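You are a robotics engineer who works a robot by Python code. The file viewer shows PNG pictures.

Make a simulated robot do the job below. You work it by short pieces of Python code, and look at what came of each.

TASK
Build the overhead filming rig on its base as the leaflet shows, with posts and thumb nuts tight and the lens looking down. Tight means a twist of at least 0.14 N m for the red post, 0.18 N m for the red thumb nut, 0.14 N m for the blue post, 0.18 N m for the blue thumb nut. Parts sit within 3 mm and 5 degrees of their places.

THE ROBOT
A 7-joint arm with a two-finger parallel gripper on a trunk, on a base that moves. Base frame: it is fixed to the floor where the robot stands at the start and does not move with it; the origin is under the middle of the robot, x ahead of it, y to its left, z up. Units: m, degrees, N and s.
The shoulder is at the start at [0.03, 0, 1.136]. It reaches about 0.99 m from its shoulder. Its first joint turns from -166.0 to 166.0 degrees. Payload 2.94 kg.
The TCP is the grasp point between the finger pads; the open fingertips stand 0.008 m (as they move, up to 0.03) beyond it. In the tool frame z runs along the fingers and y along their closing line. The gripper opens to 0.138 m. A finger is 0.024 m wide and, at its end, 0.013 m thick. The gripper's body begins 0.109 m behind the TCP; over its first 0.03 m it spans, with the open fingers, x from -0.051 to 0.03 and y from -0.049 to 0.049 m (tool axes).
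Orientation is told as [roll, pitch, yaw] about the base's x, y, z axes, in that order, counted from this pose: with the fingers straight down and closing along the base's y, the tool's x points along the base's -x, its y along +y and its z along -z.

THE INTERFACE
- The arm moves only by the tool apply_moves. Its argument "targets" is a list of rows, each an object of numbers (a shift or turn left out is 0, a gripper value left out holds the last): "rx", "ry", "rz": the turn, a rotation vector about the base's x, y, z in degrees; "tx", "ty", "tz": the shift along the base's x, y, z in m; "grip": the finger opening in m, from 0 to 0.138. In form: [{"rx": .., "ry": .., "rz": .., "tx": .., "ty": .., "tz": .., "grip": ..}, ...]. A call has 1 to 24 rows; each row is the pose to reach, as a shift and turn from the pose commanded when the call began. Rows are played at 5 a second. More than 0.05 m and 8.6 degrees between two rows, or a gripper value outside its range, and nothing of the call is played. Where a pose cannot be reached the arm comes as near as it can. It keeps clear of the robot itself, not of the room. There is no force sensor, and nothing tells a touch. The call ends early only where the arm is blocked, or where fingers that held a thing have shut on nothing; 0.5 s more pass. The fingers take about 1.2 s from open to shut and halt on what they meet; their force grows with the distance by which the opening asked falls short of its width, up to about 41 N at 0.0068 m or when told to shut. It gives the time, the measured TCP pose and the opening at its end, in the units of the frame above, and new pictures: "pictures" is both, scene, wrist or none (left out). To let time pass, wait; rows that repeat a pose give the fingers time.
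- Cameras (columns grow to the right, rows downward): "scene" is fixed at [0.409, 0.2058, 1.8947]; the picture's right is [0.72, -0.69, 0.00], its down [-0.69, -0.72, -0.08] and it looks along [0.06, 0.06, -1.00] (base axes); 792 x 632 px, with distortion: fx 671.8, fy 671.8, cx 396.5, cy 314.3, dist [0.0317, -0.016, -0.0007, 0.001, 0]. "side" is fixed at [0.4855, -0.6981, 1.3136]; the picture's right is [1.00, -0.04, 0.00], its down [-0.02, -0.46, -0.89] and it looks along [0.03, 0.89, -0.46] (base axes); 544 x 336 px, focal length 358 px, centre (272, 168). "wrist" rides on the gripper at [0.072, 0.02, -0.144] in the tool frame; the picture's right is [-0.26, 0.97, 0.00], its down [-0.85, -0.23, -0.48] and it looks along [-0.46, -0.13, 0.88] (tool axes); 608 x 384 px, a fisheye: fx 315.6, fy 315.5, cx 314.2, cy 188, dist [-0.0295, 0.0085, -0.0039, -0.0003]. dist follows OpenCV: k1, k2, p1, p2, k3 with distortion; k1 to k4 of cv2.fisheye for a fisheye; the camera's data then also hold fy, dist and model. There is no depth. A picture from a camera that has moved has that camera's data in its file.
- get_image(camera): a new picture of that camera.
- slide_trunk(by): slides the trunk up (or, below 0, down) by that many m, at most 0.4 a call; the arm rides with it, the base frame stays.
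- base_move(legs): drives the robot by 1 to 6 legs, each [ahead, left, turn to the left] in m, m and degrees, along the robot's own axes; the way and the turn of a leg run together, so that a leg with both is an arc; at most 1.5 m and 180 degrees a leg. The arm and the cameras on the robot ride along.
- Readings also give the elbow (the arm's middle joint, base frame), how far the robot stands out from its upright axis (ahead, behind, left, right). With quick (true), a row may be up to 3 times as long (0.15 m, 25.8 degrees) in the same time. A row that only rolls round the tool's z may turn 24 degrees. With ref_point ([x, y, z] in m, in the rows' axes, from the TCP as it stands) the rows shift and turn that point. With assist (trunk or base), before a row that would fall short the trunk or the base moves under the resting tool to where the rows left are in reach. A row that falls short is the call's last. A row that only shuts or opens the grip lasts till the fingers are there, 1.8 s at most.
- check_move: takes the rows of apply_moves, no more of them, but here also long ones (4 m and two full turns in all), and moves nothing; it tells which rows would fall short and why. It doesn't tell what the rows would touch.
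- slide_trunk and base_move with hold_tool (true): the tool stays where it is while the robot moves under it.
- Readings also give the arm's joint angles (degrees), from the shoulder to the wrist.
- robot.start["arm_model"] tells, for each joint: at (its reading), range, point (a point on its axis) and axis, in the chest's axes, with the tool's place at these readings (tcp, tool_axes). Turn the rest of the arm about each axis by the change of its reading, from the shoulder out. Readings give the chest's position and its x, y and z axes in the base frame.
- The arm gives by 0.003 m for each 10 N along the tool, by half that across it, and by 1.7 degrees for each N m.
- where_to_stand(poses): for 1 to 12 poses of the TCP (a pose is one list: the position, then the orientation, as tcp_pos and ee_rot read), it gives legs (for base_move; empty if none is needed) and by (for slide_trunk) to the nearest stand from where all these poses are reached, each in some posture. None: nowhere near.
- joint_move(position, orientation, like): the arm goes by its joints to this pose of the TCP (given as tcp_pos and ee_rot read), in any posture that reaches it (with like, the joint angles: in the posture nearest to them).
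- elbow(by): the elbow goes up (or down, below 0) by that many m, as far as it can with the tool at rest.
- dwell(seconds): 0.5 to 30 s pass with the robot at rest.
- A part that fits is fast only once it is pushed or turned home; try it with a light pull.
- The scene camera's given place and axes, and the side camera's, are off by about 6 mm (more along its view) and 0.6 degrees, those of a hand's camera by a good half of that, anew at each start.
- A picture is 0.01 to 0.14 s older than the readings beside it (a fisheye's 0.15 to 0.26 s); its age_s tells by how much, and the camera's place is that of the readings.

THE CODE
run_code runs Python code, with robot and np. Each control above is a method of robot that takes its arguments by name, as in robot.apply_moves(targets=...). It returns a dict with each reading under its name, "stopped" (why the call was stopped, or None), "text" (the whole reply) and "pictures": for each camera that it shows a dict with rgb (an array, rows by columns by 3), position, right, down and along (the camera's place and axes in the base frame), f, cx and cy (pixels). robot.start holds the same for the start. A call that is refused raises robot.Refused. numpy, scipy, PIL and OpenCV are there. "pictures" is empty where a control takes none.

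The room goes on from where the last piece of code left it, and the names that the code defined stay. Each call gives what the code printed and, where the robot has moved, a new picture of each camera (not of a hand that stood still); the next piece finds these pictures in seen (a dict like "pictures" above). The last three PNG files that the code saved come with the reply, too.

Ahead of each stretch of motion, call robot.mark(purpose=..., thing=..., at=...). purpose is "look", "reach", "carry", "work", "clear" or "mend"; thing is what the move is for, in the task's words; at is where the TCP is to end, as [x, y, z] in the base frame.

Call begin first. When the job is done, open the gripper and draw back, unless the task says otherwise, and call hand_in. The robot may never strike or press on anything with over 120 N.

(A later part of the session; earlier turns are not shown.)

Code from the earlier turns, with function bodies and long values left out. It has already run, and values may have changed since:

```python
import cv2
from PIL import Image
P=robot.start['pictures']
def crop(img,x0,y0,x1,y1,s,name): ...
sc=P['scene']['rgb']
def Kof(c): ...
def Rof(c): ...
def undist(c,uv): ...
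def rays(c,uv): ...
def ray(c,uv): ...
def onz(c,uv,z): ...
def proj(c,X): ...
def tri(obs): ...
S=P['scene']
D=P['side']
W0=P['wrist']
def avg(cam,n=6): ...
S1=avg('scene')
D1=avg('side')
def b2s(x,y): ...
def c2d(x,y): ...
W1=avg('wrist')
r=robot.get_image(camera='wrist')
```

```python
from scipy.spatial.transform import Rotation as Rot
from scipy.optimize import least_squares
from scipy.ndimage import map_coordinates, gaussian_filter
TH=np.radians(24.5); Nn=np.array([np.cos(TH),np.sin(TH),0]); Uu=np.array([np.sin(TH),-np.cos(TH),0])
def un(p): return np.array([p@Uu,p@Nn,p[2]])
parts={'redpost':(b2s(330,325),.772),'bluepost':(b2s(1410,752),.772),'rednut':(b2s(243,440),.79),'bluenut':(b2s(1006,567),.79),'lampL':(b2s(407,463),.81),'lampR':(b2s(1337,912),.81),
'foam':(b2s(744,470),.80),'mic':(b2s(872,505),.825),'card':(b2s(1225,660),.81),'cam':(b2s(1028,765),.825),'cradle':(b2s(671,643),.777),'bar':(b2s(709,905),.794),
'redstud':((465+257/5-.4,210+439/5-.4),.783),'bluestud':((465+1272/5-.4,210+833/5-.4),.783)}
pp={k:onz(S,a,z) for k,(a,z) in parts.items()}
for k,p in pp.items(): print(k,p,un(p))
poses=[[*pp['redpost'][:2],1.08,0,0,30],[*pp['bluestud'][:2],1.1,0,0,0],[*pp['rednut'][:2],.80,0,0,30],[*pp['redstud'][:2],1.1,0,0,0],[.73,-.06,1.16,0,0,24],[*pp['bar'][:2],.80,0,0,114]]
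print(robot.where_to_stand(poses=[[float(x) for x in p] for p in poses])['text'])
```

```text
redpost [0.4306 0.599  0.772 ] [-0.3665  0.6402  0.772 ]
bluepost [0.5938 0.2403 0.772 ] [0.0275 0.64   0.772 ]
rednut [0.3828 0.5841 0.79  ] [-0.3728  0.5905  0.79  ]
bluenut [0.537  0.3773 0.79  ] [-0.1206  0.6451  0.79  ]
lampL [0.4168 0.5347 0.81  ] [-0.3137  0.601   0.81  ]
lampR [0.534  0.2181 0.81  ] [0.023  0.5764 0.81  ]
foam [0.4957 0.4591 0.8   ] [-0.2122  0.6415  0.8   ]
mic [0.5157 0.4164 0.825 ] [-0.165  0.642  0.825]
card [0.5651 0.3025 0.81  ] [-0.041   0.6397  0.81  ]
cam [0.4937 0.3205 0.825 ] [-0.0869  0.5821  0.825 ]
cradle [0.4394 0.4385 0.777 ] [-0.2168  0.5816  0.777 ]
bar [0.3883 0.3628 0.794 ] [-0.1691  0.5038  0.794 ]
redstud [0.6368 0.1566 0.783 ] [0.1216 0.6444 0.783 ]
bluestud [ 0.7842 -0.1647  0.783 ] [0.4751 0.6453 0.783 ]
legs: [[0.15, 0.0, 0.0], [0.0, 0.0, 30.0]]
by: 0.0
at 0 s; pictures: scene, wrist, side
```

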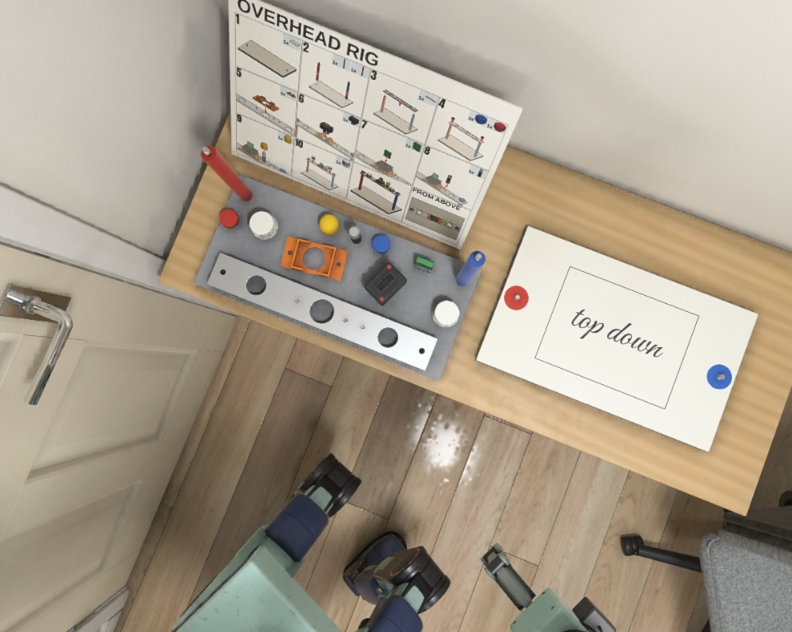

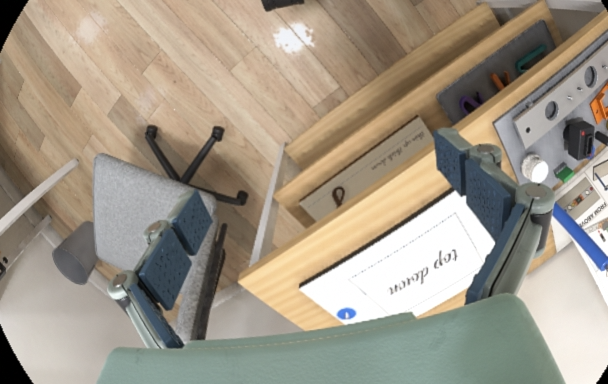

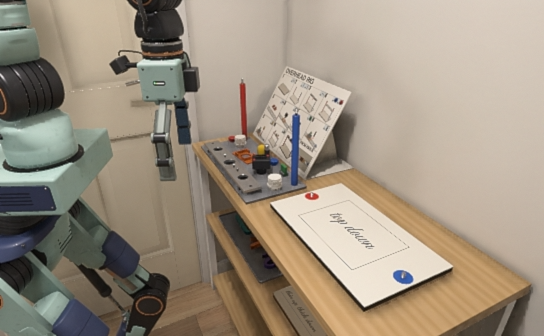

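```python
LOG=[]
def Rtool(rpy): return Rot.from_euler('xyz',rpy,degrees=True).as_matrix()@np.diag([-1,1,-1.])
def avg(cam,n=6):
    L=[robot.get_image(camera=cam)['pictures'][cam] for _ in range(n)]
    c=dict(L[-1]); c['rgb']=np.mean([l['rgb'] for l in L],0).round().astype(np.uint8)
    return c
def snap(name,r,n=6,fixed=True):
    e=dict(name=name,pos=np.array(r['tcp_pos']),rpy=np.array(r['ee_rot']),open=r['opening'],q=r['joint angles'],W=avg('wrist',n))
    if fixed: e['S']=avg('scene',2); e['D']=avg('side',2)
    LOG.append(e); V[name]=e
    R=Rtool(e['rpy'])
    print(name,e['pos'],e['rpy'],e['open'],e['q'],'cam in tool',R.T@(e['W']['position']-e['pos']))
    return e
V={}
V['start']=dict(name='start',pos=np.array(robot.start['tcp_pos']),rpy=np.array(robot.start['ee_rot']),open=0.1378,q=robot.start['joint angles'],W=W1,S=S1,D=D1);LOG.append(V['start'])
h=np.radians(24.5)/2
d=np.array([[np.cos(h),np.sin(h)],[-np.sin(h),np.cos(h)]])@np.array([0.137,-0.003])/(np.sin(h)/h)
robot.mark(purpose='reach',thing='blue post',at=[0.487,0.038,1.038])
r=robot.base_move(legs=[[float(d[0]),float(d[1]),24.5]])
print(r['text'])
e=snap('stand',r)
```

```text
time: 1.8
tcp_pos: [0.4875, 0.0335, 1.0367]
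ee_rot: [-0.1, -0.1, 24.1]
opening: 0.1378
joint angles: [30.0, -1.2, 10.3, 129.0, 0.2, 52.2, -19.9]
elbow: [0.1921, 0.0118, 1.4962]
trunk travel left (down, up): [-0.357, 0.097]
robot x, y, heading: [0.1368, -0.0032, 24.0]
stands out: [0.386, 0.283, 0.283, 0.283]
chest position: [0.1368, -0.004, 1.1366]
chest axes: [[0.9127, 0.4087, 0.0001], [-0.4087, 0.9127, 0.0], [-0.0001, 0.0, 1.0]]
stand [0.4875 0.0335 1.0367] [-0.1 -0.1 24.1] 0.1378 [30.0, -1.2, 10.3, 129.0, 0.2, 52.2, -19.9] cam in tool [ 0.0728  0.0195 -0.1461]
at 2 s; pictures: scene, wrist, side
```

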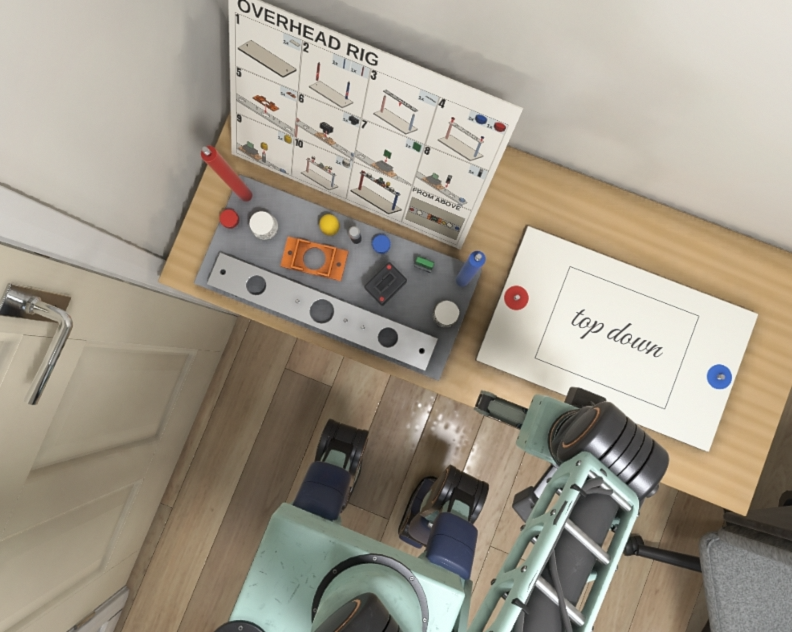

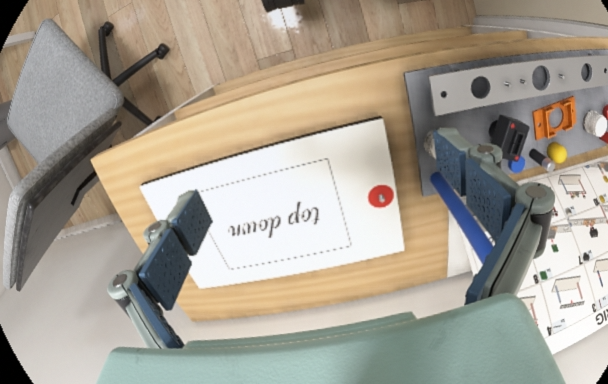

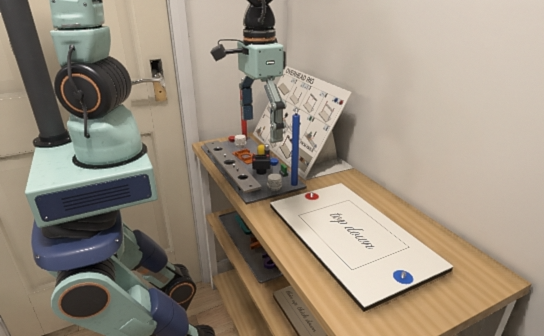

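```python
def view(c,x0,y0,x1,y1,s,name,pts=None,curves=None,grid=10,gamma=1.0):
    img=c['rgb'] if isinstance(c,dict) else c
    M=np.array([[s,0,-x0*s],[0,s,-y0*s]],float)   # out = (in - x0)*s
    im=cv2.warpAffine(img,M,(int((x1-x0)*s),int((y1-y0)*s)),flags=cv2.INTER_CUBIC)
    if gamma!=1: im=(255*(im/255.)**gamma).astype(np.uint8)
    im=np.ascontiguousarray(im)
    if grid:
        for x in range(int(np.ceil(x0/grid)*grid),int(x1),grid):
            cv2.line(im,(int((x-x0)*s),0),(int((x-x0)*s),8),(255,0,255),1); cv2.putText(im,str(x),(int((x-x0)*s)-12,20),0,0.4,(255,0,255),1)
        for y in range(int(np.ceil(y0/grid)*grid),int(y1),grid):
            cv2.line(im,(0,int((y-y0)*s)),(8,int((y-y0)*s)),(255,0,255),1); cv2.putText(im,str(y),(10,int((y-y0)*s)+4),0,0.4,(255,0,255),1)
    cols=[(0,255,0),(255,0,255),(0,255,255),(255,255,0),(255,0,0)]
    if pts is not None:
        for p in np.array(pts).reshape(-1,2):
            q=((p-[x0,y0])*s).round().astype(int); cv2.drawMarker(im,(int(q[0]),int(q[1])),(0,255,0),cv2.MARKER_CROSS,9,1)
    if curves is not None:
        for i,cu in enumerate(curves):
            for p in np.array(cu).reshape(-1,2):
                q=((p-[x0,y0])*s).round().astype(int)
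                if abs(q).max()<1e5: cv2.circle(im,(int(q[0]),int(q[1])),1,cols[i%5],-1)
    if name: Image.fromarray(im).save(name)
    return im
Wc=V['stand']['W']
view(Wc,100,160,260,320,8,'a.png',gamma=0.7)
view(V['start']['W'],400,100,560,260,8,'b.png',gamma=0.7)
view(Wc,300,50,608,290,5,'c.png')
```

```text
at 2 s; pictures: a.png, b.png, c.png
```

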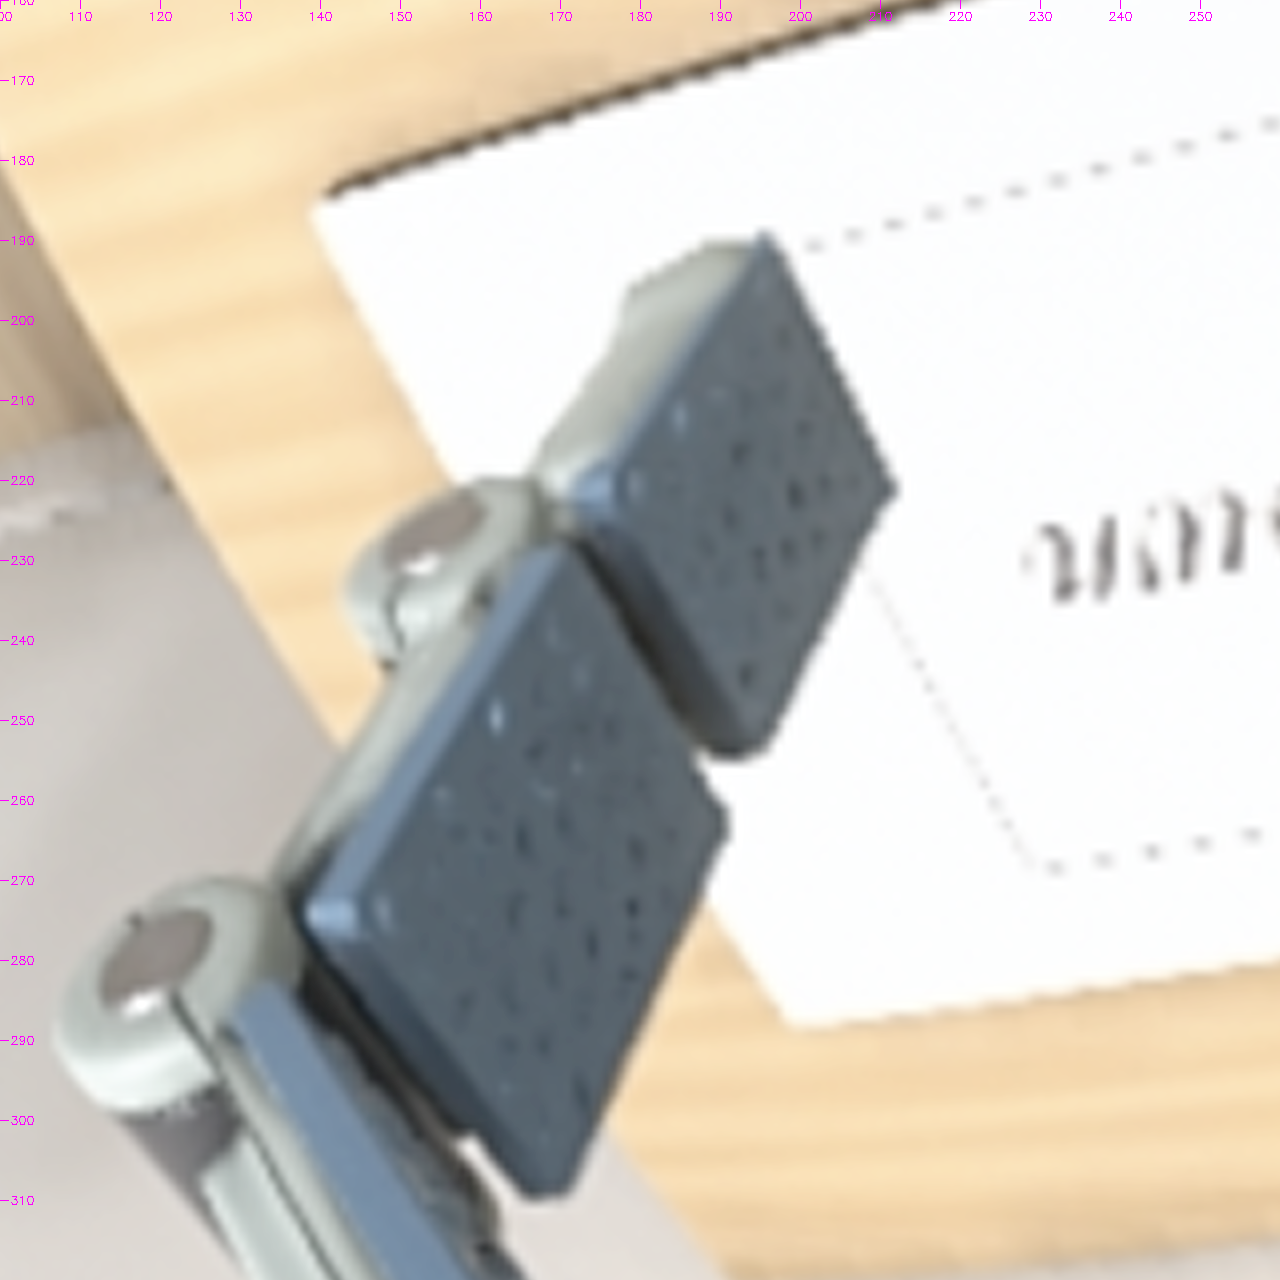

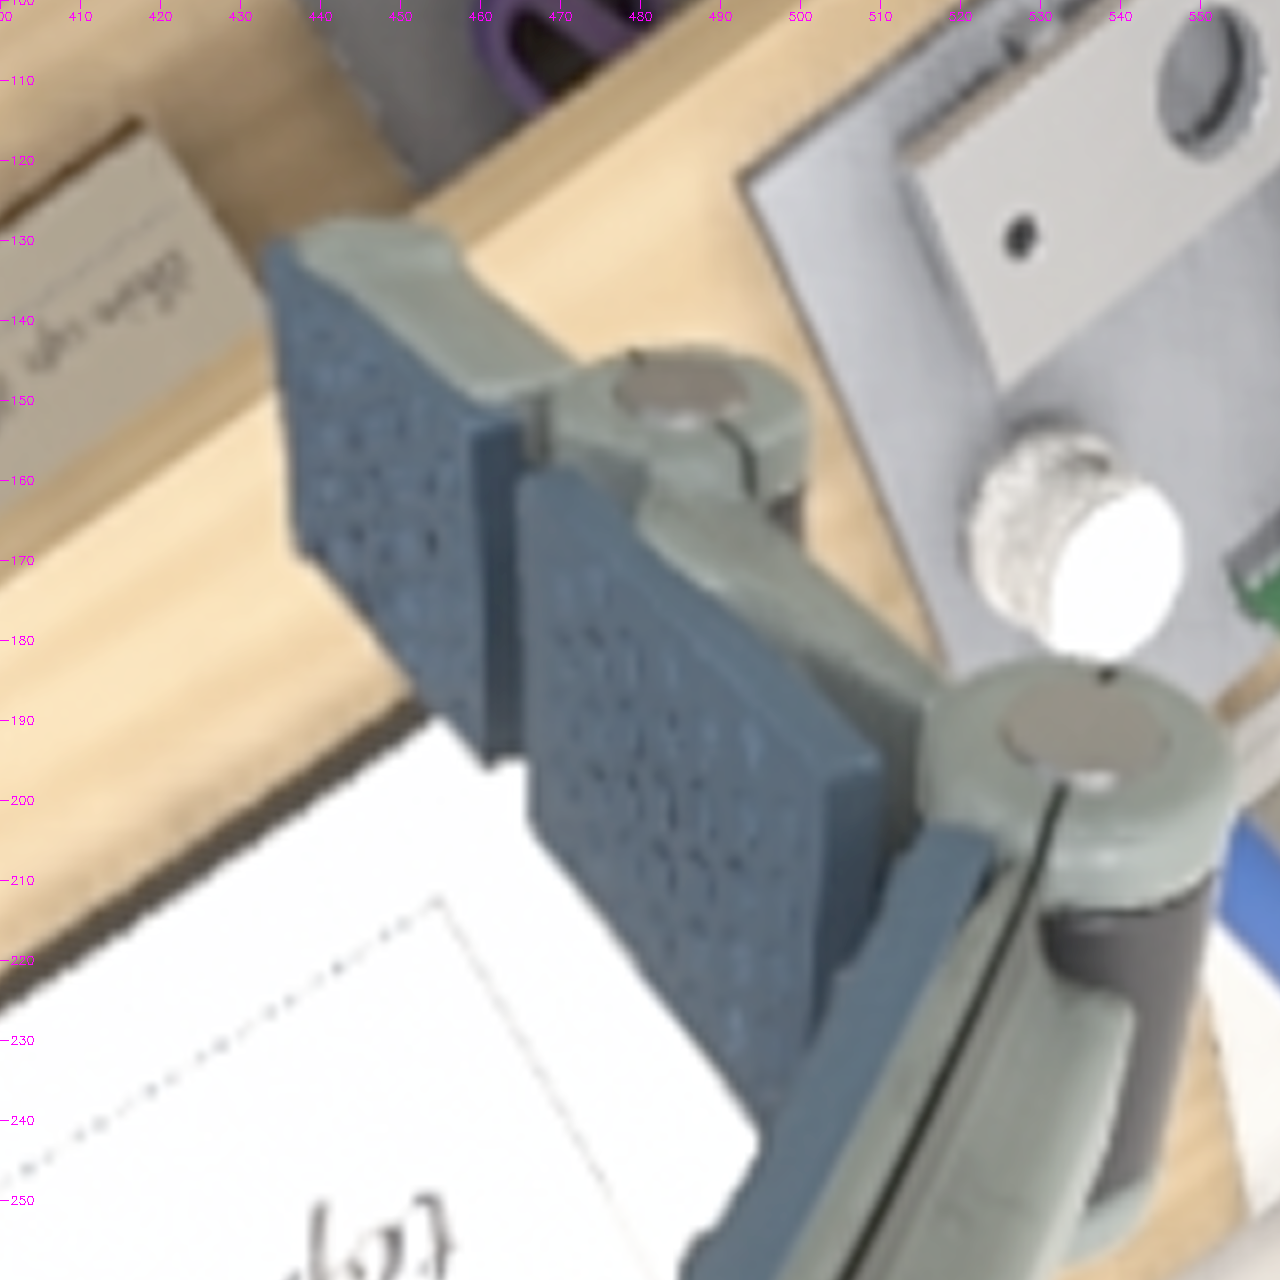

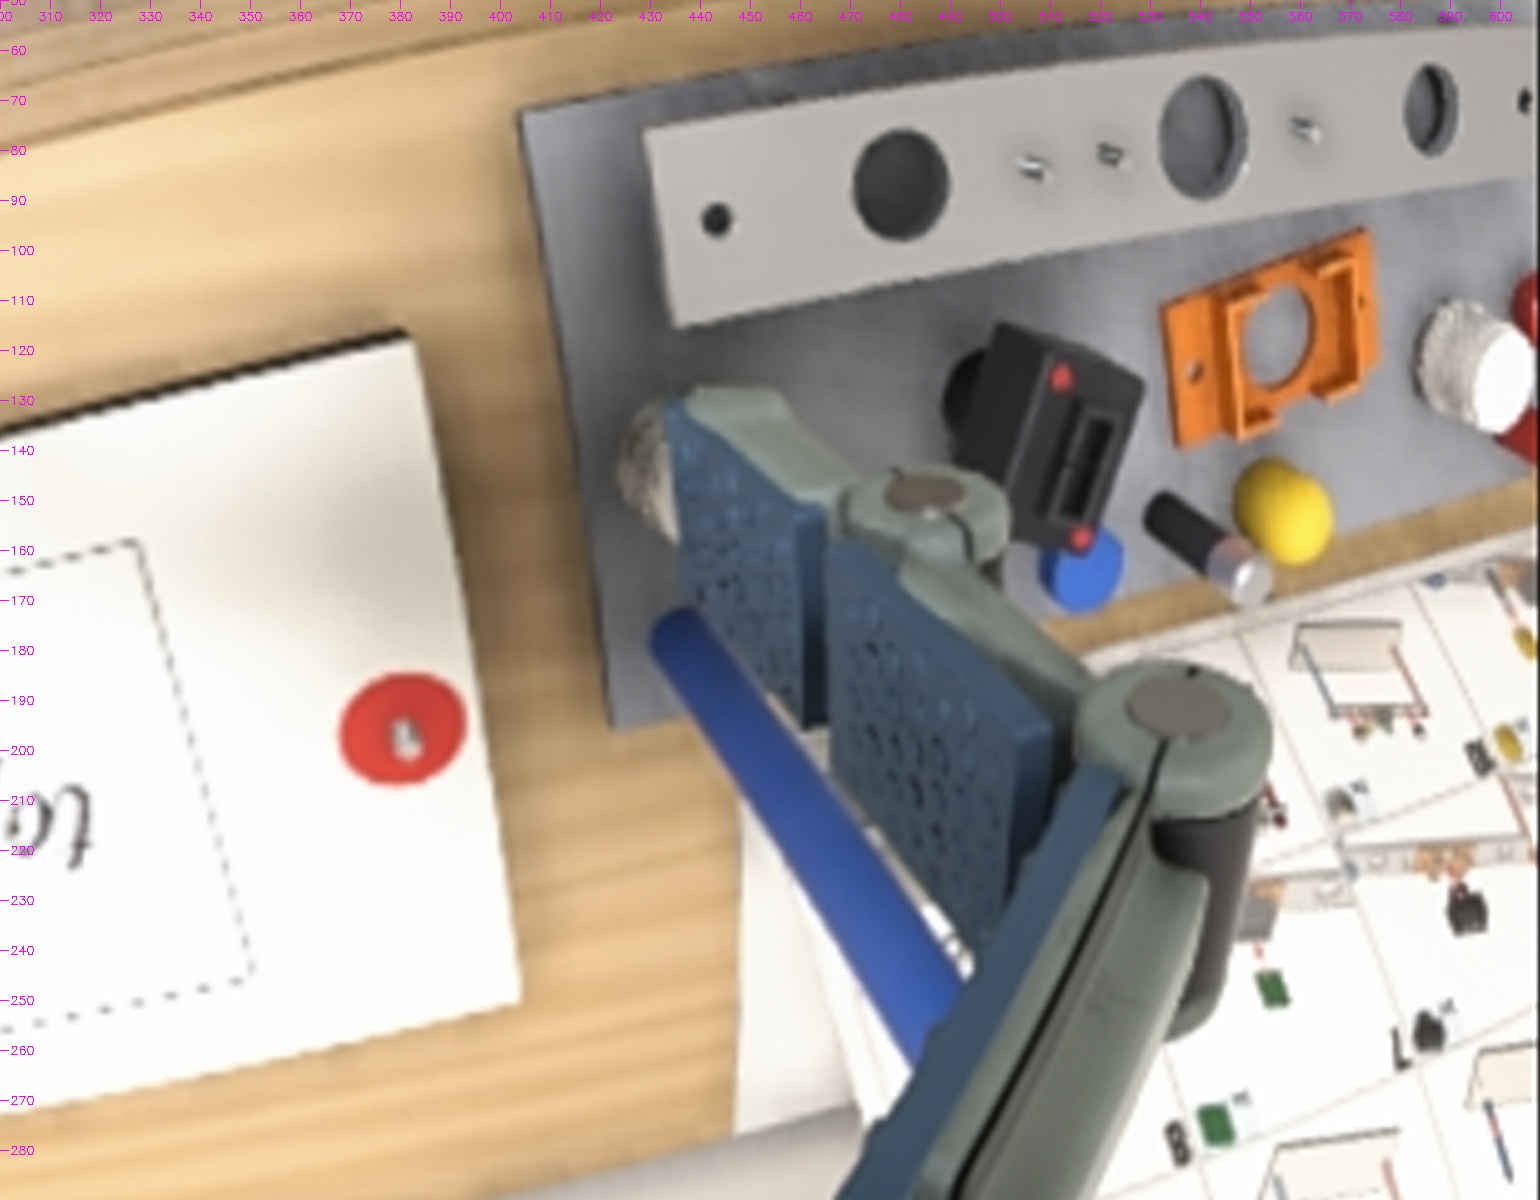

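```python
Rc0=Rot.from_matrix([Rof(V[k]['W'])@Rtool(V[k]['rpy']) for k in V]).mean().as_matrix()  # rows: cam axes in tool
tc0=np.array([0.073,0.0192,-0.145])
print(Rc0)
WK={k:W0[k] for k in ['f','fy','cx','cy','dist','model']}
def mkcam(base,pos,R):
    c=dict(base); c['position']=np.array(pos); c['right'],c['down'],c['along']=R; return c
def finger_res(tc,Rc,g):
    hw,hy,z0,z1,z2,z3,px,py,pz,qx,qy,qz=g
    c=mkcam(WK,tc,Rc)
    X=[(hw,-hy,z0),(-hw,-hy,z0),(hw,-hy,z1),(-hw,-hy,z1),(hw,-hy,z2),(-hw,-hy,z2),(hw,-hy,z3),(-hw,-hy,z3),
       (hw,hy,z0),(-hw,hy,z0),(hw,hy,z1),(-hw,hy,z1),(hw,hy,z2),(-hw,hy,z2),(hw,hy,z3),(px,-py,pz),(px,py,pz),(qx,-qy,qz),(qx,qy,qz)]
    uv=[(195.8,188.8),(212.3,221.2),(177,221.5),(195.8,254),(171,228),(191.3,263),(144.5,275),(171,310),
        (433,131),(436.7,169),(459,153.5),(461,196.3),(465,160),(466.3,203.5),(503,196.5),(154.2,225.8),(485,148.7),(119.5,279.5),(535.6,191.3)]
    return (proj(c,X)-uv).ravel()
g0=np.array([.012,.069,.008,-.02,-.025,-.06,.015,.08,-.022,.016,.08,-.062])
def f(x):
    tc=tc0+x[:3]; Rc=Rot.from_rotvec(x[3:6]).as_matrix()@Rc0; g=g0+x[6:]
    return np.r_[finger_res(tc,Rc,g)/0.6,x[:3]/0.003,x[3:6]/np.radians(.3),x[6]/.0005,x[7]/.0005,x[8]/.001]
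s=least_squares(f,np.zeros(18),x_scale=0.001)
print(tc0+s.x[:3],np.degrees(s.x[3:6]),g0+s.x[6:]); print(s.fun.round(1))
print(np.sqrt(np.diag(np.linalg.inv(s.jac.T@s.jac))))
HE=dict(t=tc0+s.x[:3],R=Rot.from_rotvec(s.x[3:6]).as_matrix()@Rc0)
```

```text
[[-0.2606  0.9654 -0.0001]
 [-0.8495 -0.2294 -0.4752]
 [-0.4588 -0.1238  0.8799]]
[ 0.0732  0.0181 -0.1467] [-0.629  -0.2769  0.1678] [ 0.0113  0.069   0.0082 -0.0251 -0.032  -0.0651  0.0125  0.0813 -0.0282  0.0119  0.0823 -0.0678]
[ 1.   0.5 -1.6 -1.1 -1.2 -2.  -0.6  1.4  0.7  0.3  0.6  0.5 -0.2 -1.8  0.7  1.4  1.6 -0.2  1.8 -1.9 -0.4  0.4 -0.8  0.1  0.1 -0.3 -0.2  0.2 -1.1
  1.8  0.2  0.7 -0.1 -0.6  0.1  0.7 -0.2 -0.5  0.1 -0.4 -0.6 -2.1 -0.9  0.6 -1.4  0.   0.2]
[0.0006 0.0006 0.0014 0.0032 0.0033 0.001  0.0001 0.0005 0.001  0.001  0.001  0.0011 0.0009 0.0013 0.0021 0.0009 0.0012 0.0016]
at 2 s; pictures: none, as the robot has not moved
```

```python
CMD=dict(p=np.array([0.4874,0.0334,1.0374]),rpy=np.array([0,0,24.1]),g=0.138)
HIST=[]
def _R(rpy): return Rot.from_euler('xyz',rpy,degrees=True)
def rows_of(poses):
    R0=_R(CMD['rpy']); rows=[]
    for p,rpy,g in poses:
        d=np.array(p)-CMD['p']; rv=(_R(rpy)*R0.inv()).as_rotvec(degrees=True)
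        row=dict(tx=float(d[0]),ty=float(d[1]),tz=float(d[2]),rx=float(rv[0]),ry=float(rv[1]),rz=float(rv[2]))
        if g is not None: row['grip']=float(g)
        rows.append(row)
    return rows
def play(poses,quiet=False):
    global LAST
    for i in range(0,len(poses),24):
        ch=poses[i:i+24]
        r=robot.apply_moves(targets=rows_of(ch)); LAST=r
        CMD['p']=np.array(ch[-1][0],float); CMD['rpy']=np.array(ch[-1][1],float)
        for c in ch:
            if c[2] is not None: CMD['g']=c[2]
        dp=(np.array(r['tcp_pos'])-CMD['p'])*1000; dr=(_R(r['ee_rot'])*_R(CMD['rpy']).inv()).as_rotvec(degrees=True)
        HIST.append((CMD['p'].copy(),CMD['rpy'].copy(),dp,dr,r))
        if not quiet: print('t',r['time'],'cmd',CMD['p'],CMD['rpy'].round(1),'err mm',dp.round(1),'deg',dr.round(2),'open',r['opening'],'q7',r['joint angles'][6],'chz',r['chest position'][2])
        if r['stopped']:
            print('STOPPED',r['text']); raise RuntimeError('stopped')
    return r
def path(wps,step=0.04,turn=8.0,ease=True,blend=0.0):
    """wps: list of (pos, yaw or rpy, grip or None); the grip is ordered at the start of its leg"""
    P=[np.r_[CMD['p'],CMD['rpy']]];G=[]
    for p,y,g in wps:
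        rpy=[0,0,y] if np.isscalar(y) else y
        P.append(np.r_[p,rpy]);G.append(g)
    P=np.array(P)
    def cost(a,b): return max(np.linalg.norm(b[:3]-a[:3])/step,np.linalg.norm(b[3:]-a[3:])/turn,1e-6)
    Q=[P[0]];L=[0]
    for i in range(1,len(P)):
        if blend>0 and i<len(P)-1:
            la=np.linalg.norm(P[i,:3]-P[i-1,:3])+1e-9;lb=np.linalg.norm(P[i+1,:3]-P[i,:3])+1e-9
            a=P[i]+(P[i-1]-P[i])*min(blend/la,.5);b=P[i]+(P[i+1]-P[i])*min(blend/lb,.5)
            for t in np.linspace(0,1,9): Q.append((1-t)**2*a+2*t*(1-t)*P[i]+t*t*b);L.append(i-1 if t<=.5 else i)
        else: Q.append(P[i]);L.append(i-1)
    Q=np.array(Q); s=np.r_[0,np.cumsum([cost(Q[i],Q[i+1]) for i in range(len(Q)-1)])]
    T=s[-1]; n=1
    while True:
        w=np.ones(n)
        if ease and n>=3: w[0]=.55;w[-1]=.45
        if w.sum()>=T-1e-9: break
        n+=1
    ts=np.cumsum(w)/w.sum()*T; out=[];done=-1
    for t in ts:
        q=np.array([np.interp(t,s,Q[:,k]) for k in range(6)])
        leg=L[min(np.searchsorted(s,t-1e-9),len(L)-1)]; g=None
        while done<leg:
            done+=1
            if G[done] is not None: g=G[done]
        out.append((q[:3],q[3:],g))
    return out
def go(*wps,**k): return play(path(list(wps),**k))
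def grip(g): return play([(CMD['p'].copy(),CMD['rpy'].copy(),g)])
def snap(name,n=6,fixed=True):
    r=LAST
    e=dict(name=name,pos=np.array(r['tcp_pos']),rpy=np.array(r['ee_rot']),open=r['opening'],q=r['joint angles'],W=avg('wrist',n),cp=CMD['p'].copy(),crpy=CMD['rpy'].copy())
    if fixed: e['S']=avg('scene',2); e['D']=avg('side',2)
    LOG.append(e); V[name]=e
    return e
V['stand']['cp']=CMD['p'].copy();V['stand']['crpy']=CMD['rpy'].copy()
robot.mark(purpose='reach',thing='blue post',at=[0.590,0.240,0.992])
ps=path([([0.590,0.240,1.07],114.5,0.06)])
print(robot.check_move(targets=rows_of(ps))['text'])
go(([0.545,0.15,1.065],75,0.09)); snap('bp0')
go(([0.590,0.240,1.07],114.5,0.06)); snap('bp1')
view(V['bp0']['W'],0,0,608,384,2.5,'a.png',grid=20)
view(V['bp1']['W'],0,0,608,384,2.5,'b.png',grid=20)
```

```text
every row is in reach
t 3.8 cmd [0.545 0.15  1.065] [ 0.  0. 75.] err mm [ 0.4  2.  -0.1] deg [0.12 0.07 0.3 ] open 0.0895 q7 -51.7 chz 1.1366
t 5.5 cmd [0.59 0.24 1.07] [  0.    0.  114.5] err mm [ 1.6  0.5 -0.2] deg [ 0.03 -0.31  0.1 ] open 0.0596 q7 -77.6 chz 1.1366
at 5 s; pictures: scene, wrist, side, a.png, b.png
```

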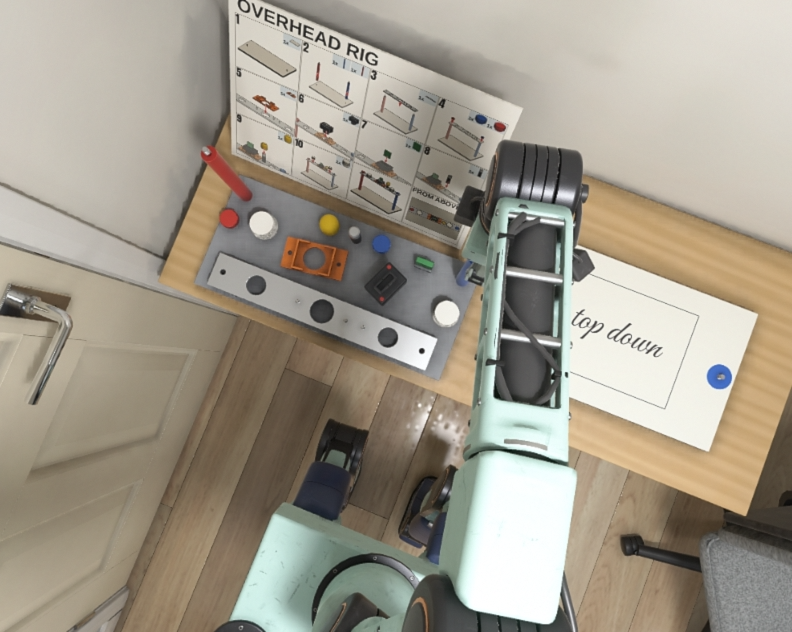

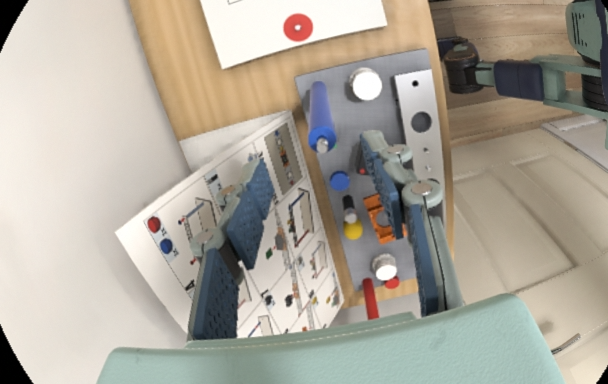

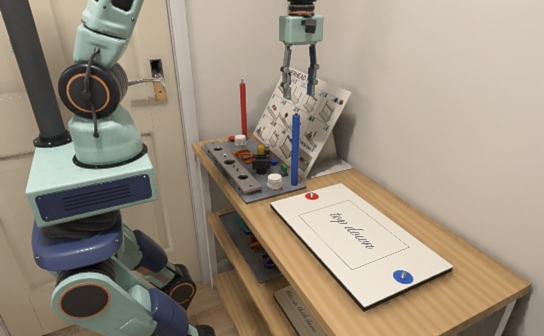

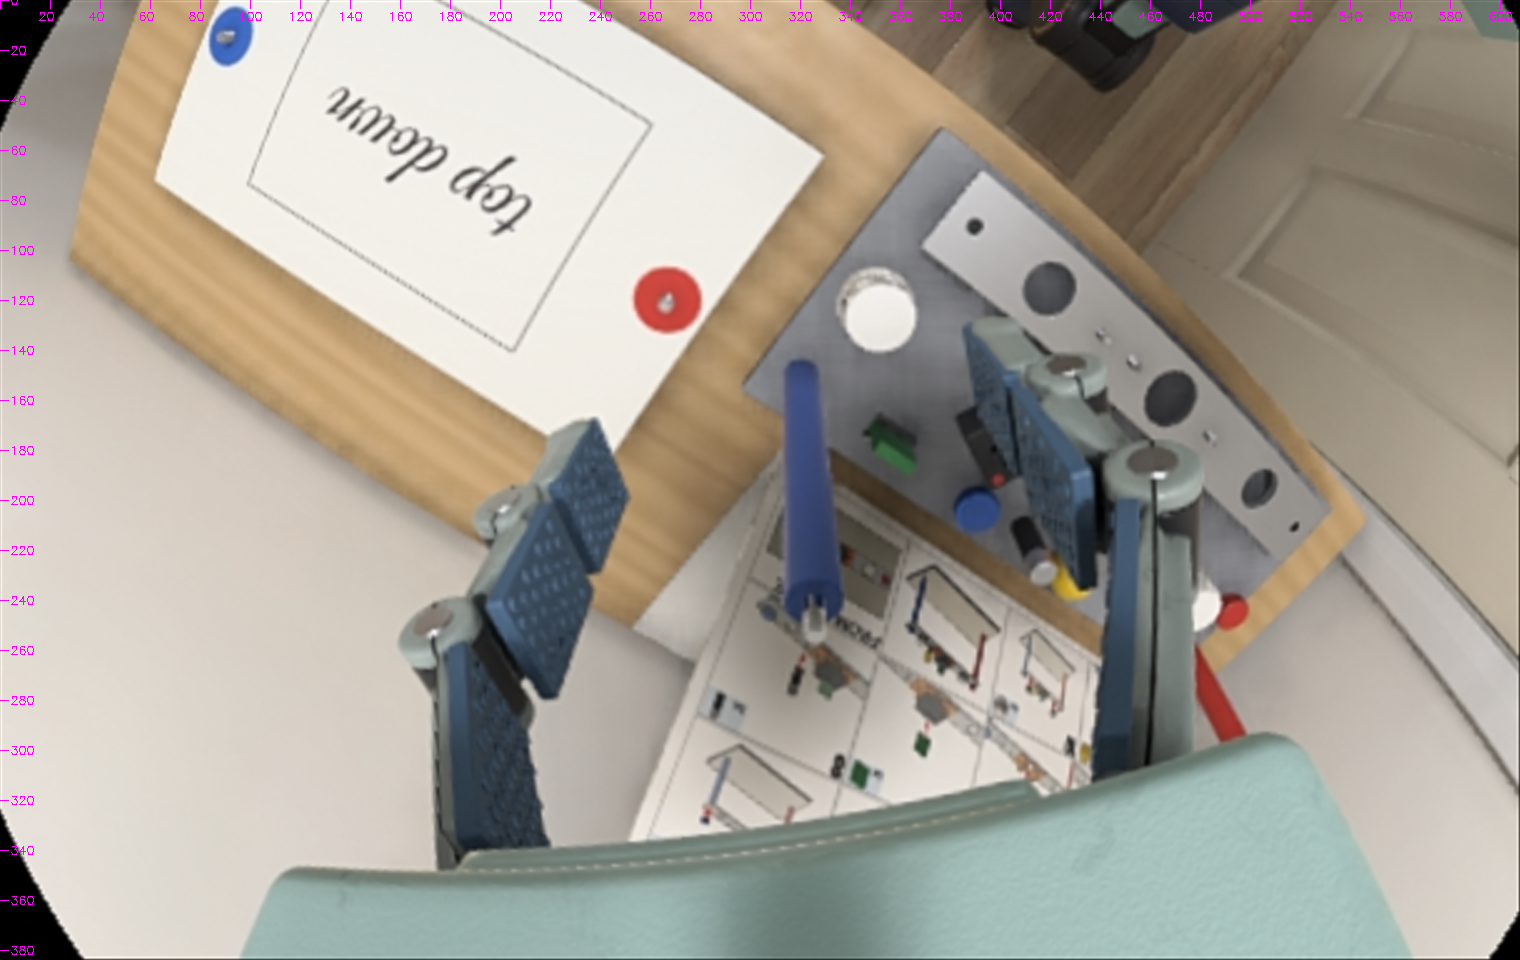

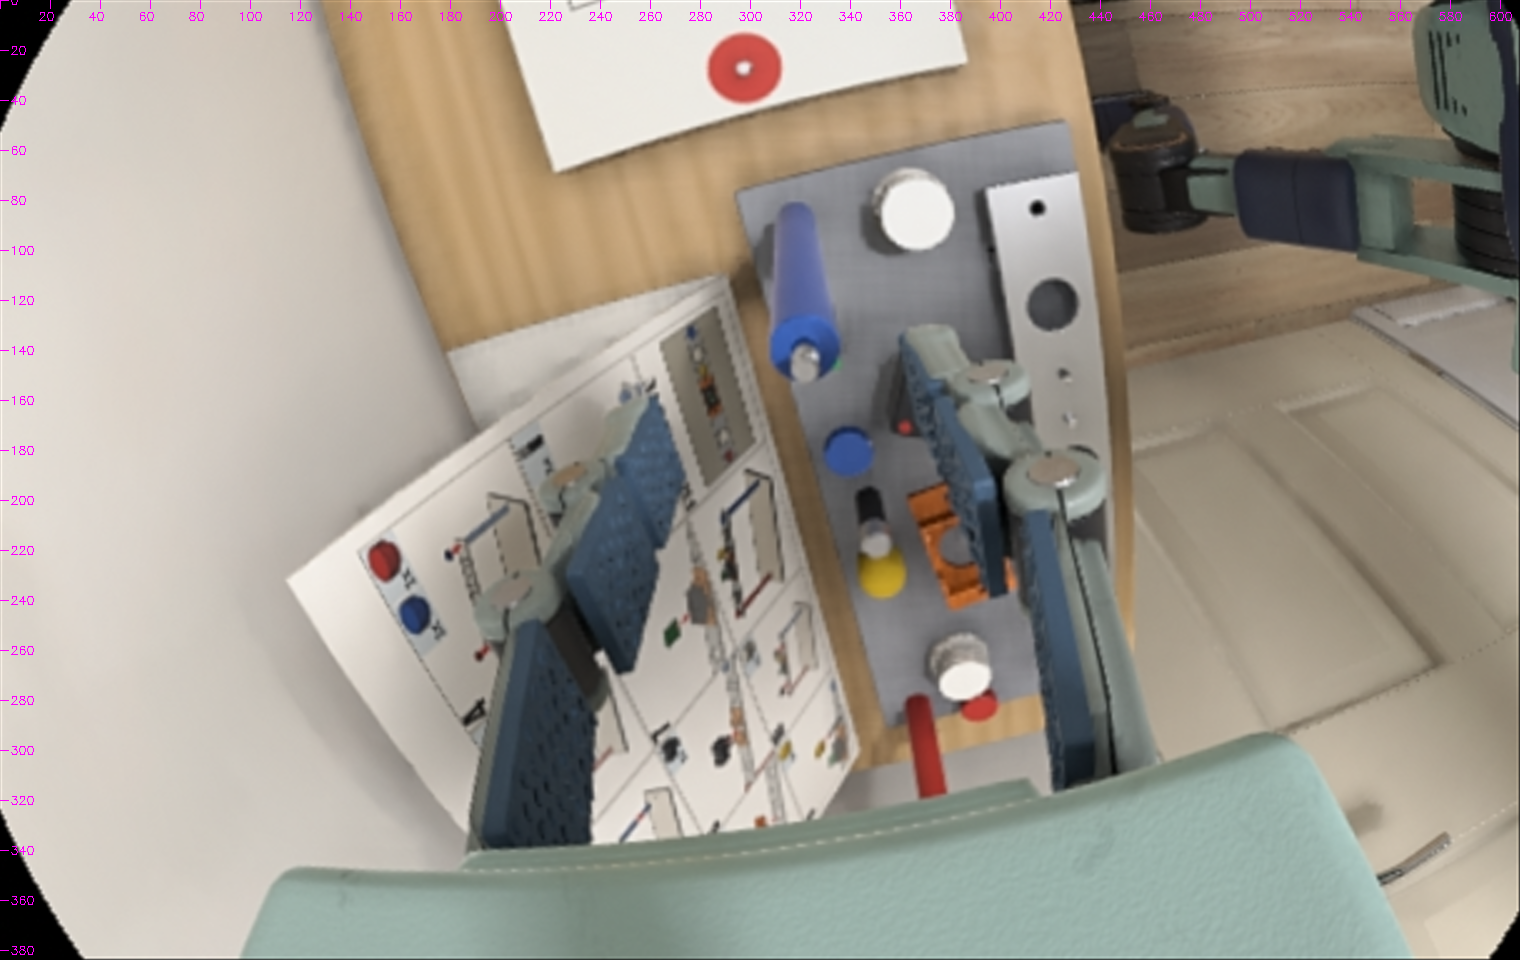

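```python
def rs(x0,y0,s): return lambda x,y:(x0+(x+.5)/s-.5,y0+(y+.5)/s-.5)
def vs(x0,y0,s): return lambda x,y:(x0+x/s,y0+y/s)
OBS={}
def add(v,f,**k): OBS.setdefault(v,{}).update({n:f(*p) for n,p in k.items()})
add('S',rs(465,210,5),bBL=(316,77),bBR=(1467,521),bFR=(1219,1210),bFL=(57,749),rBL=(525,282),rBR=(1170,530),rFR=(1000,995),rFL=(351,739),red=(257,439),blue=(1272,833))
add('S',b2s,hR=(1209,1104),hL=(214,709),lhR=(1039,1036),lens=(709,905),lhL=(380,775),barBR=(1288,1045),barFR=(1226,1203),lampR=(1337,912),lampL=(407,463),dotB=(1045,685),dotF=(1009,846),btip=(1494,630),rtip=(125,98))
add('S',rs(345,60,8),leafTR=(1424,384))
add('bp0',vs(0,0,2.5),bFL=(826,156),bBR=(154,179),rFL=(652,124),rBL=(514,351),rBR=(248,184),red=(667.5,300),blue=(231,36),hR=(975,226),hL=(1295,526),lhR=(1050,288),lens=(1170,398),lhL=(1260,488),barFR=(982,171),barBR=(923,246),lampR=(880,317),btip=(815,631),dotB=(998,480))
add('bp1',vs(0,0,2.5),bBL=(555,172),bFL=(967,62),rBL=(573,9),red=(744.5,68),hR=(1037,208),lhR=(1052,304),barBR=(986,189),barFR=(1077,172),lampR=(917,214),btip=(805,367),dotB=(905,427),leafTR=(287,580),lampL=(965,680))
add('stand',vs(300,50,5),bFL=(411,340),bBL=(522,1001),rFL=(135,541),rBL=(254,979),red=(402,729),hR=(717,219),lhR=(900,184),lens=(1204,137),lhL=(1432,110),barFR=(644,130),barBR=(675,328),dotF=(1062,377),dotB=(1081,539))
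add('stand',vs(100,160,8),bFR=(311,207),bBR=(790,1028),rBR=(1033,870))
add('start',rs(0,0,2.6),bFR=(778,746),blue=(901,816),rFR=(908,724))
add('start',vs(400,100,8),rFL=(438,902),hR=(1020,236),barBR=(1003,390),barFR=(915,172),lampR=(1117,565))
add('D',rs(0,150,3),bFL=(811,158),bBL=(1022,100),bBR=(1358,352),bFR=(1094,472),rFL=(895,196),rBL=(1047,150),rBR=(1228,292),rFR=(1057,359),red=(935,139),blue=(1209,382))
add('D',c2d,hR=(423,815),hL=(197,559),lhR=(377,761),lens=(297,671),lhL=(228,594),leafTR=(1029,253),rtip=(374,172),btip=(699,352),lampR=(568,762))
PR={}  # parameters
PR['he']=np.r_[HE['t']-tc0,Rot.from_matrix(HE['R']@Rc0.T).as_rotvec()]
PR['S']=np.zeros(6);PR['D']=np.zeros(6)
def rv(x): return cv2.Rodrigues(np.array(x,float))[0]
def toolpose(v,pr=None):
    pr=pr or PR; e=V[v]; d=pr.get('v_'+v,np.zeros(6))
    if 'R0' not in e: e['R0']=Rtool(e['rpy'])
    return e['pos']+d[:3], rv(d[3:])@e['R0']
def toolcam(pr=None):
    pr=pr or PR
    return mkcam(WK,tc0+pr['he'][:3],rv(pr['he'][3:])@Rc0)
def cam(v,pr=None):
    pr=pr or PR
    k=v.split(':')
    if k[0] in 'SD':
        b=S1 if k[0]=='S' else D1; d=pr[k[0]]
        c=mkcam(b,b['position']+d[:3],Rof(b)@rv(d[3:]).T)
        if len(k)>1: c['rgb']=V[k[1]][k[0]]['rgb']
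        return c
    p,R=toolpose(v,pr); t=toolcam(pr)
    c=mkcam(WK,p+R@t['position'],Rof(t)@R.T); c['rgb']=V[v]['W']['rgb']; return c
def pose_prior(v,pr):
    e=V[v]; d=pr['v_'+v]; p,R=toolpose(v,pr)
    cp=p+R@tc0; dR=cv2.Rodrigues((R@Rc0.T)@Rof(e['W']))[0].ravel()
    return np.r_[d[:3]/.0005,d[3:]/np.radians(.1),(cp-e['W']['position'])/.0012,dR/np.radians(.2)]
def solve(keys,fun,loss='soft_l1',verbose=True,commit=True,fs=1.5):
    sz=[len(PR[k]) for k in keys]; ix=np.r_[0,np.cumsum(sz)]
    x0=np.concatenate([PR[k] for k in keys]).astype(float)
    def un_(x):
        pr=dict(PR)
        for i,k in enumerate(keys): pr[k]=x0[ix[i]:ix[i+1]]+x[ix[i]:ix[i+1]]*1e-3
        return pr
    s=least_squares(lambda x:fun(un_(x)),np.zeros(len(x0)),loss=loss,f_scale=fs,diff_step=None,max_nfev=40)
    pr=un_(s.x); sd=np.sqrt(np.abs(np.diag(np.linalg.pinv(s.jac.T@s.jac))))
    if commit: PR.update(pr)
    if verbose:
        for i,k in enumerate(keys):
            if verbose is True or k in verbose: print(k,(pr[k]*1000).round(1),'+-',sd[ix[i]:ix[i+1]].round(1))
        print('rms',np.sqrt(np.mean(s.fun**2)))
    return pr
views=['start','stand','bp0','bp1']
for v in views: PR['v_'+v]=np.zeros(6); print(v,Rtool(V[v]['rpy']).T@(V[v]['W']['position']-V[v]['pos']),pose_prior(v,PR)[9:]*.2)
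names=sorted({n for o in OBS.values() for n in o})
for n in names: PR['p_'+n]=tri([(cam(v),o[n]) for v,o in OBS.items() if n in o])[0]
PR['fg']=g0+s.x[6:]
def fun(pr):
    r=[]
    for v,o in OBS.items():
        r.append((proj(cam(v,pr),[pr['p_'+n] for n in o])-list(o.values())).ravel()/.35)
    for v in views: r.append(pose_prior(v,pr))
    for k in 'SD': r.append(pr[k]/np.r_[[.007]*3,[.01]*3])
    r.append(pr['he']/np.r_[[.003]*3,[.006]*3])
    r.append(finger_res(tc0+pr['he'][:3],rv(pr['he'][3:])@Rc0,pr['fg'])/1.2)
    r.append((pr['fg'][:3]-g0[:3])/[.001,.0007,.001])
    zs=np.array([pr['p_'+n][2] for n in 'bBL bBR bFR bFL rBL rBR rFR rFL red blue'.split()]); r.append((zs-zs.mean())/.0002)
    return np.concatenate(r)
_=solve(['he','S','D','fg']+['v_'+v for v in views]+['p_'+n for n in names],fun)
```

```text
start [ 0.0743  0.0166 -0.1452] [ 0.0681  0.0344 -0.0614]
stand [ 0.0728  0.0195 -0.1461] [-0.0482 -0.0592  0.0614]
bp0 [ 0.0745  0.0195 -0.1456] [ 0.021  -0.0023  0.1397]
bp1 [ 0.0728  0.0207 -0.144 ] [-0.1302 -0.1965  0.0441]
he [ 1.8  0.5 -1.5  0.8  0.3  2. ] +- [0.6 0.5 1.5 1.6 2.  1.6]
S [ -3.    2.1 -14.5   0.7   3.4   0.2] +- [2.6 2.6 2.9 2.4 2.6 2.2]
D [-1.9 -5.7 -0.3 -5.1 -3.2 -1. ] +- [3.  3.2 3.4 2.8 2.8 2.6]
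fg [ 11.5  69.5   8.  -25.  -31.9 -65.1  12.6  81.9 -28.1  11.9  83.6 -67.2] +- [0.2 0.5 1.  1.3 1.2 1.3 1.8 2.3 3.5 1.7 2.2 2.4]
v_start [-0.5 -0.8  0.2 -1.9 -0.3  0.9] +- [0.5 0.7 0.4 1.7 1.3 1.4]
v_stand [ 0.3  1.4 -0.3  0.8  0.2  3.2] +- [0.4 0.6 0.4 1.3 1.3 1.4]
v_bp0 [-0.1 -0.1  0.5 -0.1 -0.6 -4.3] +- [0.4 0.4 0.4 1.3 1.2 1.4]
v_bp1 [-0.2 -0.7 -0.2  0.3  2.1 -0.3] +- [0.5 0.5 0.4 1.4 1.6 1.3]
p_bBL [728.6 232.5 771.2] +- [1.2 1.  2.1]
p_bBR [ 895.2 -133.4  771.2] +- [2.  1.5 2.1]
p_bFL [509.8 132.1 771.2] +- [0.7 0.7 2.1]
p_bFR [ 676.2 -232.7  771.1] +- [1.4 1.5 2.1]
p_barBR [487.1 200.9 784.6] +- [0.6 0.7 2.2]
p_barFR [436.7 178.  783.4] +- [0.6 0.7 2.2]
p_blue [ 776.3 -160.5  771.2] +- [1.6 1.3 2.1]
p_btip [ 586.1  243.1 1002.9] +- [0.5 0.8 1.8]
p_dotB [508.7 337.3 818.9] +- [0.7 1.1 2.3]
p_dotF [464.3 307.7 820.2] +- [0.7 1.1 2.4]
p_hL [308.2 525.2 782.4] +- [1.3 1.8 2.7]
p_hR [454.9 204.9 783.5] +- [0.6 0.7 2.2]
p_lampL [410.  535.3 802.7] +- [1.1 1.8 2.8]
p_lampR [525.9 221.2 802.2] +- [0.7 0.8 2.3]
p_leafTR [ 759.7  342.9 1022.1] +- [1.1 1.3 1.8]
p_lens [381.6 365.1 782.8] +- [0.9 1.2 2.4]
p_lhL [332.9 471.2 783.2] +- [1.1 1.6 2.5]
p_lhR [430.1 259.  782.6] +- [0.7 0.9 2.3]
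p_rBL [730.2 135.6 771.2] +- [1.2 0.9 2.1]
p_rBR [824.1 -68.7 771.2] +- [1.7 1.2 2.1]
p_rFL [582.   67.7 771.2] +- [0.8 0.7 2.1]
p_rFR [ 675.3 -136.   771.2] +- [1.3 1.2 2.1]
p_red [629.4 159.8 771.2] +- [0.9 0.8 2.1]
p_rtip [ 422.3  598.9 1002.2] +- [1.2 2.  2.5]
rms 0.7234335678570286
at 5 s; pictures: none, as the robot has not moved
```

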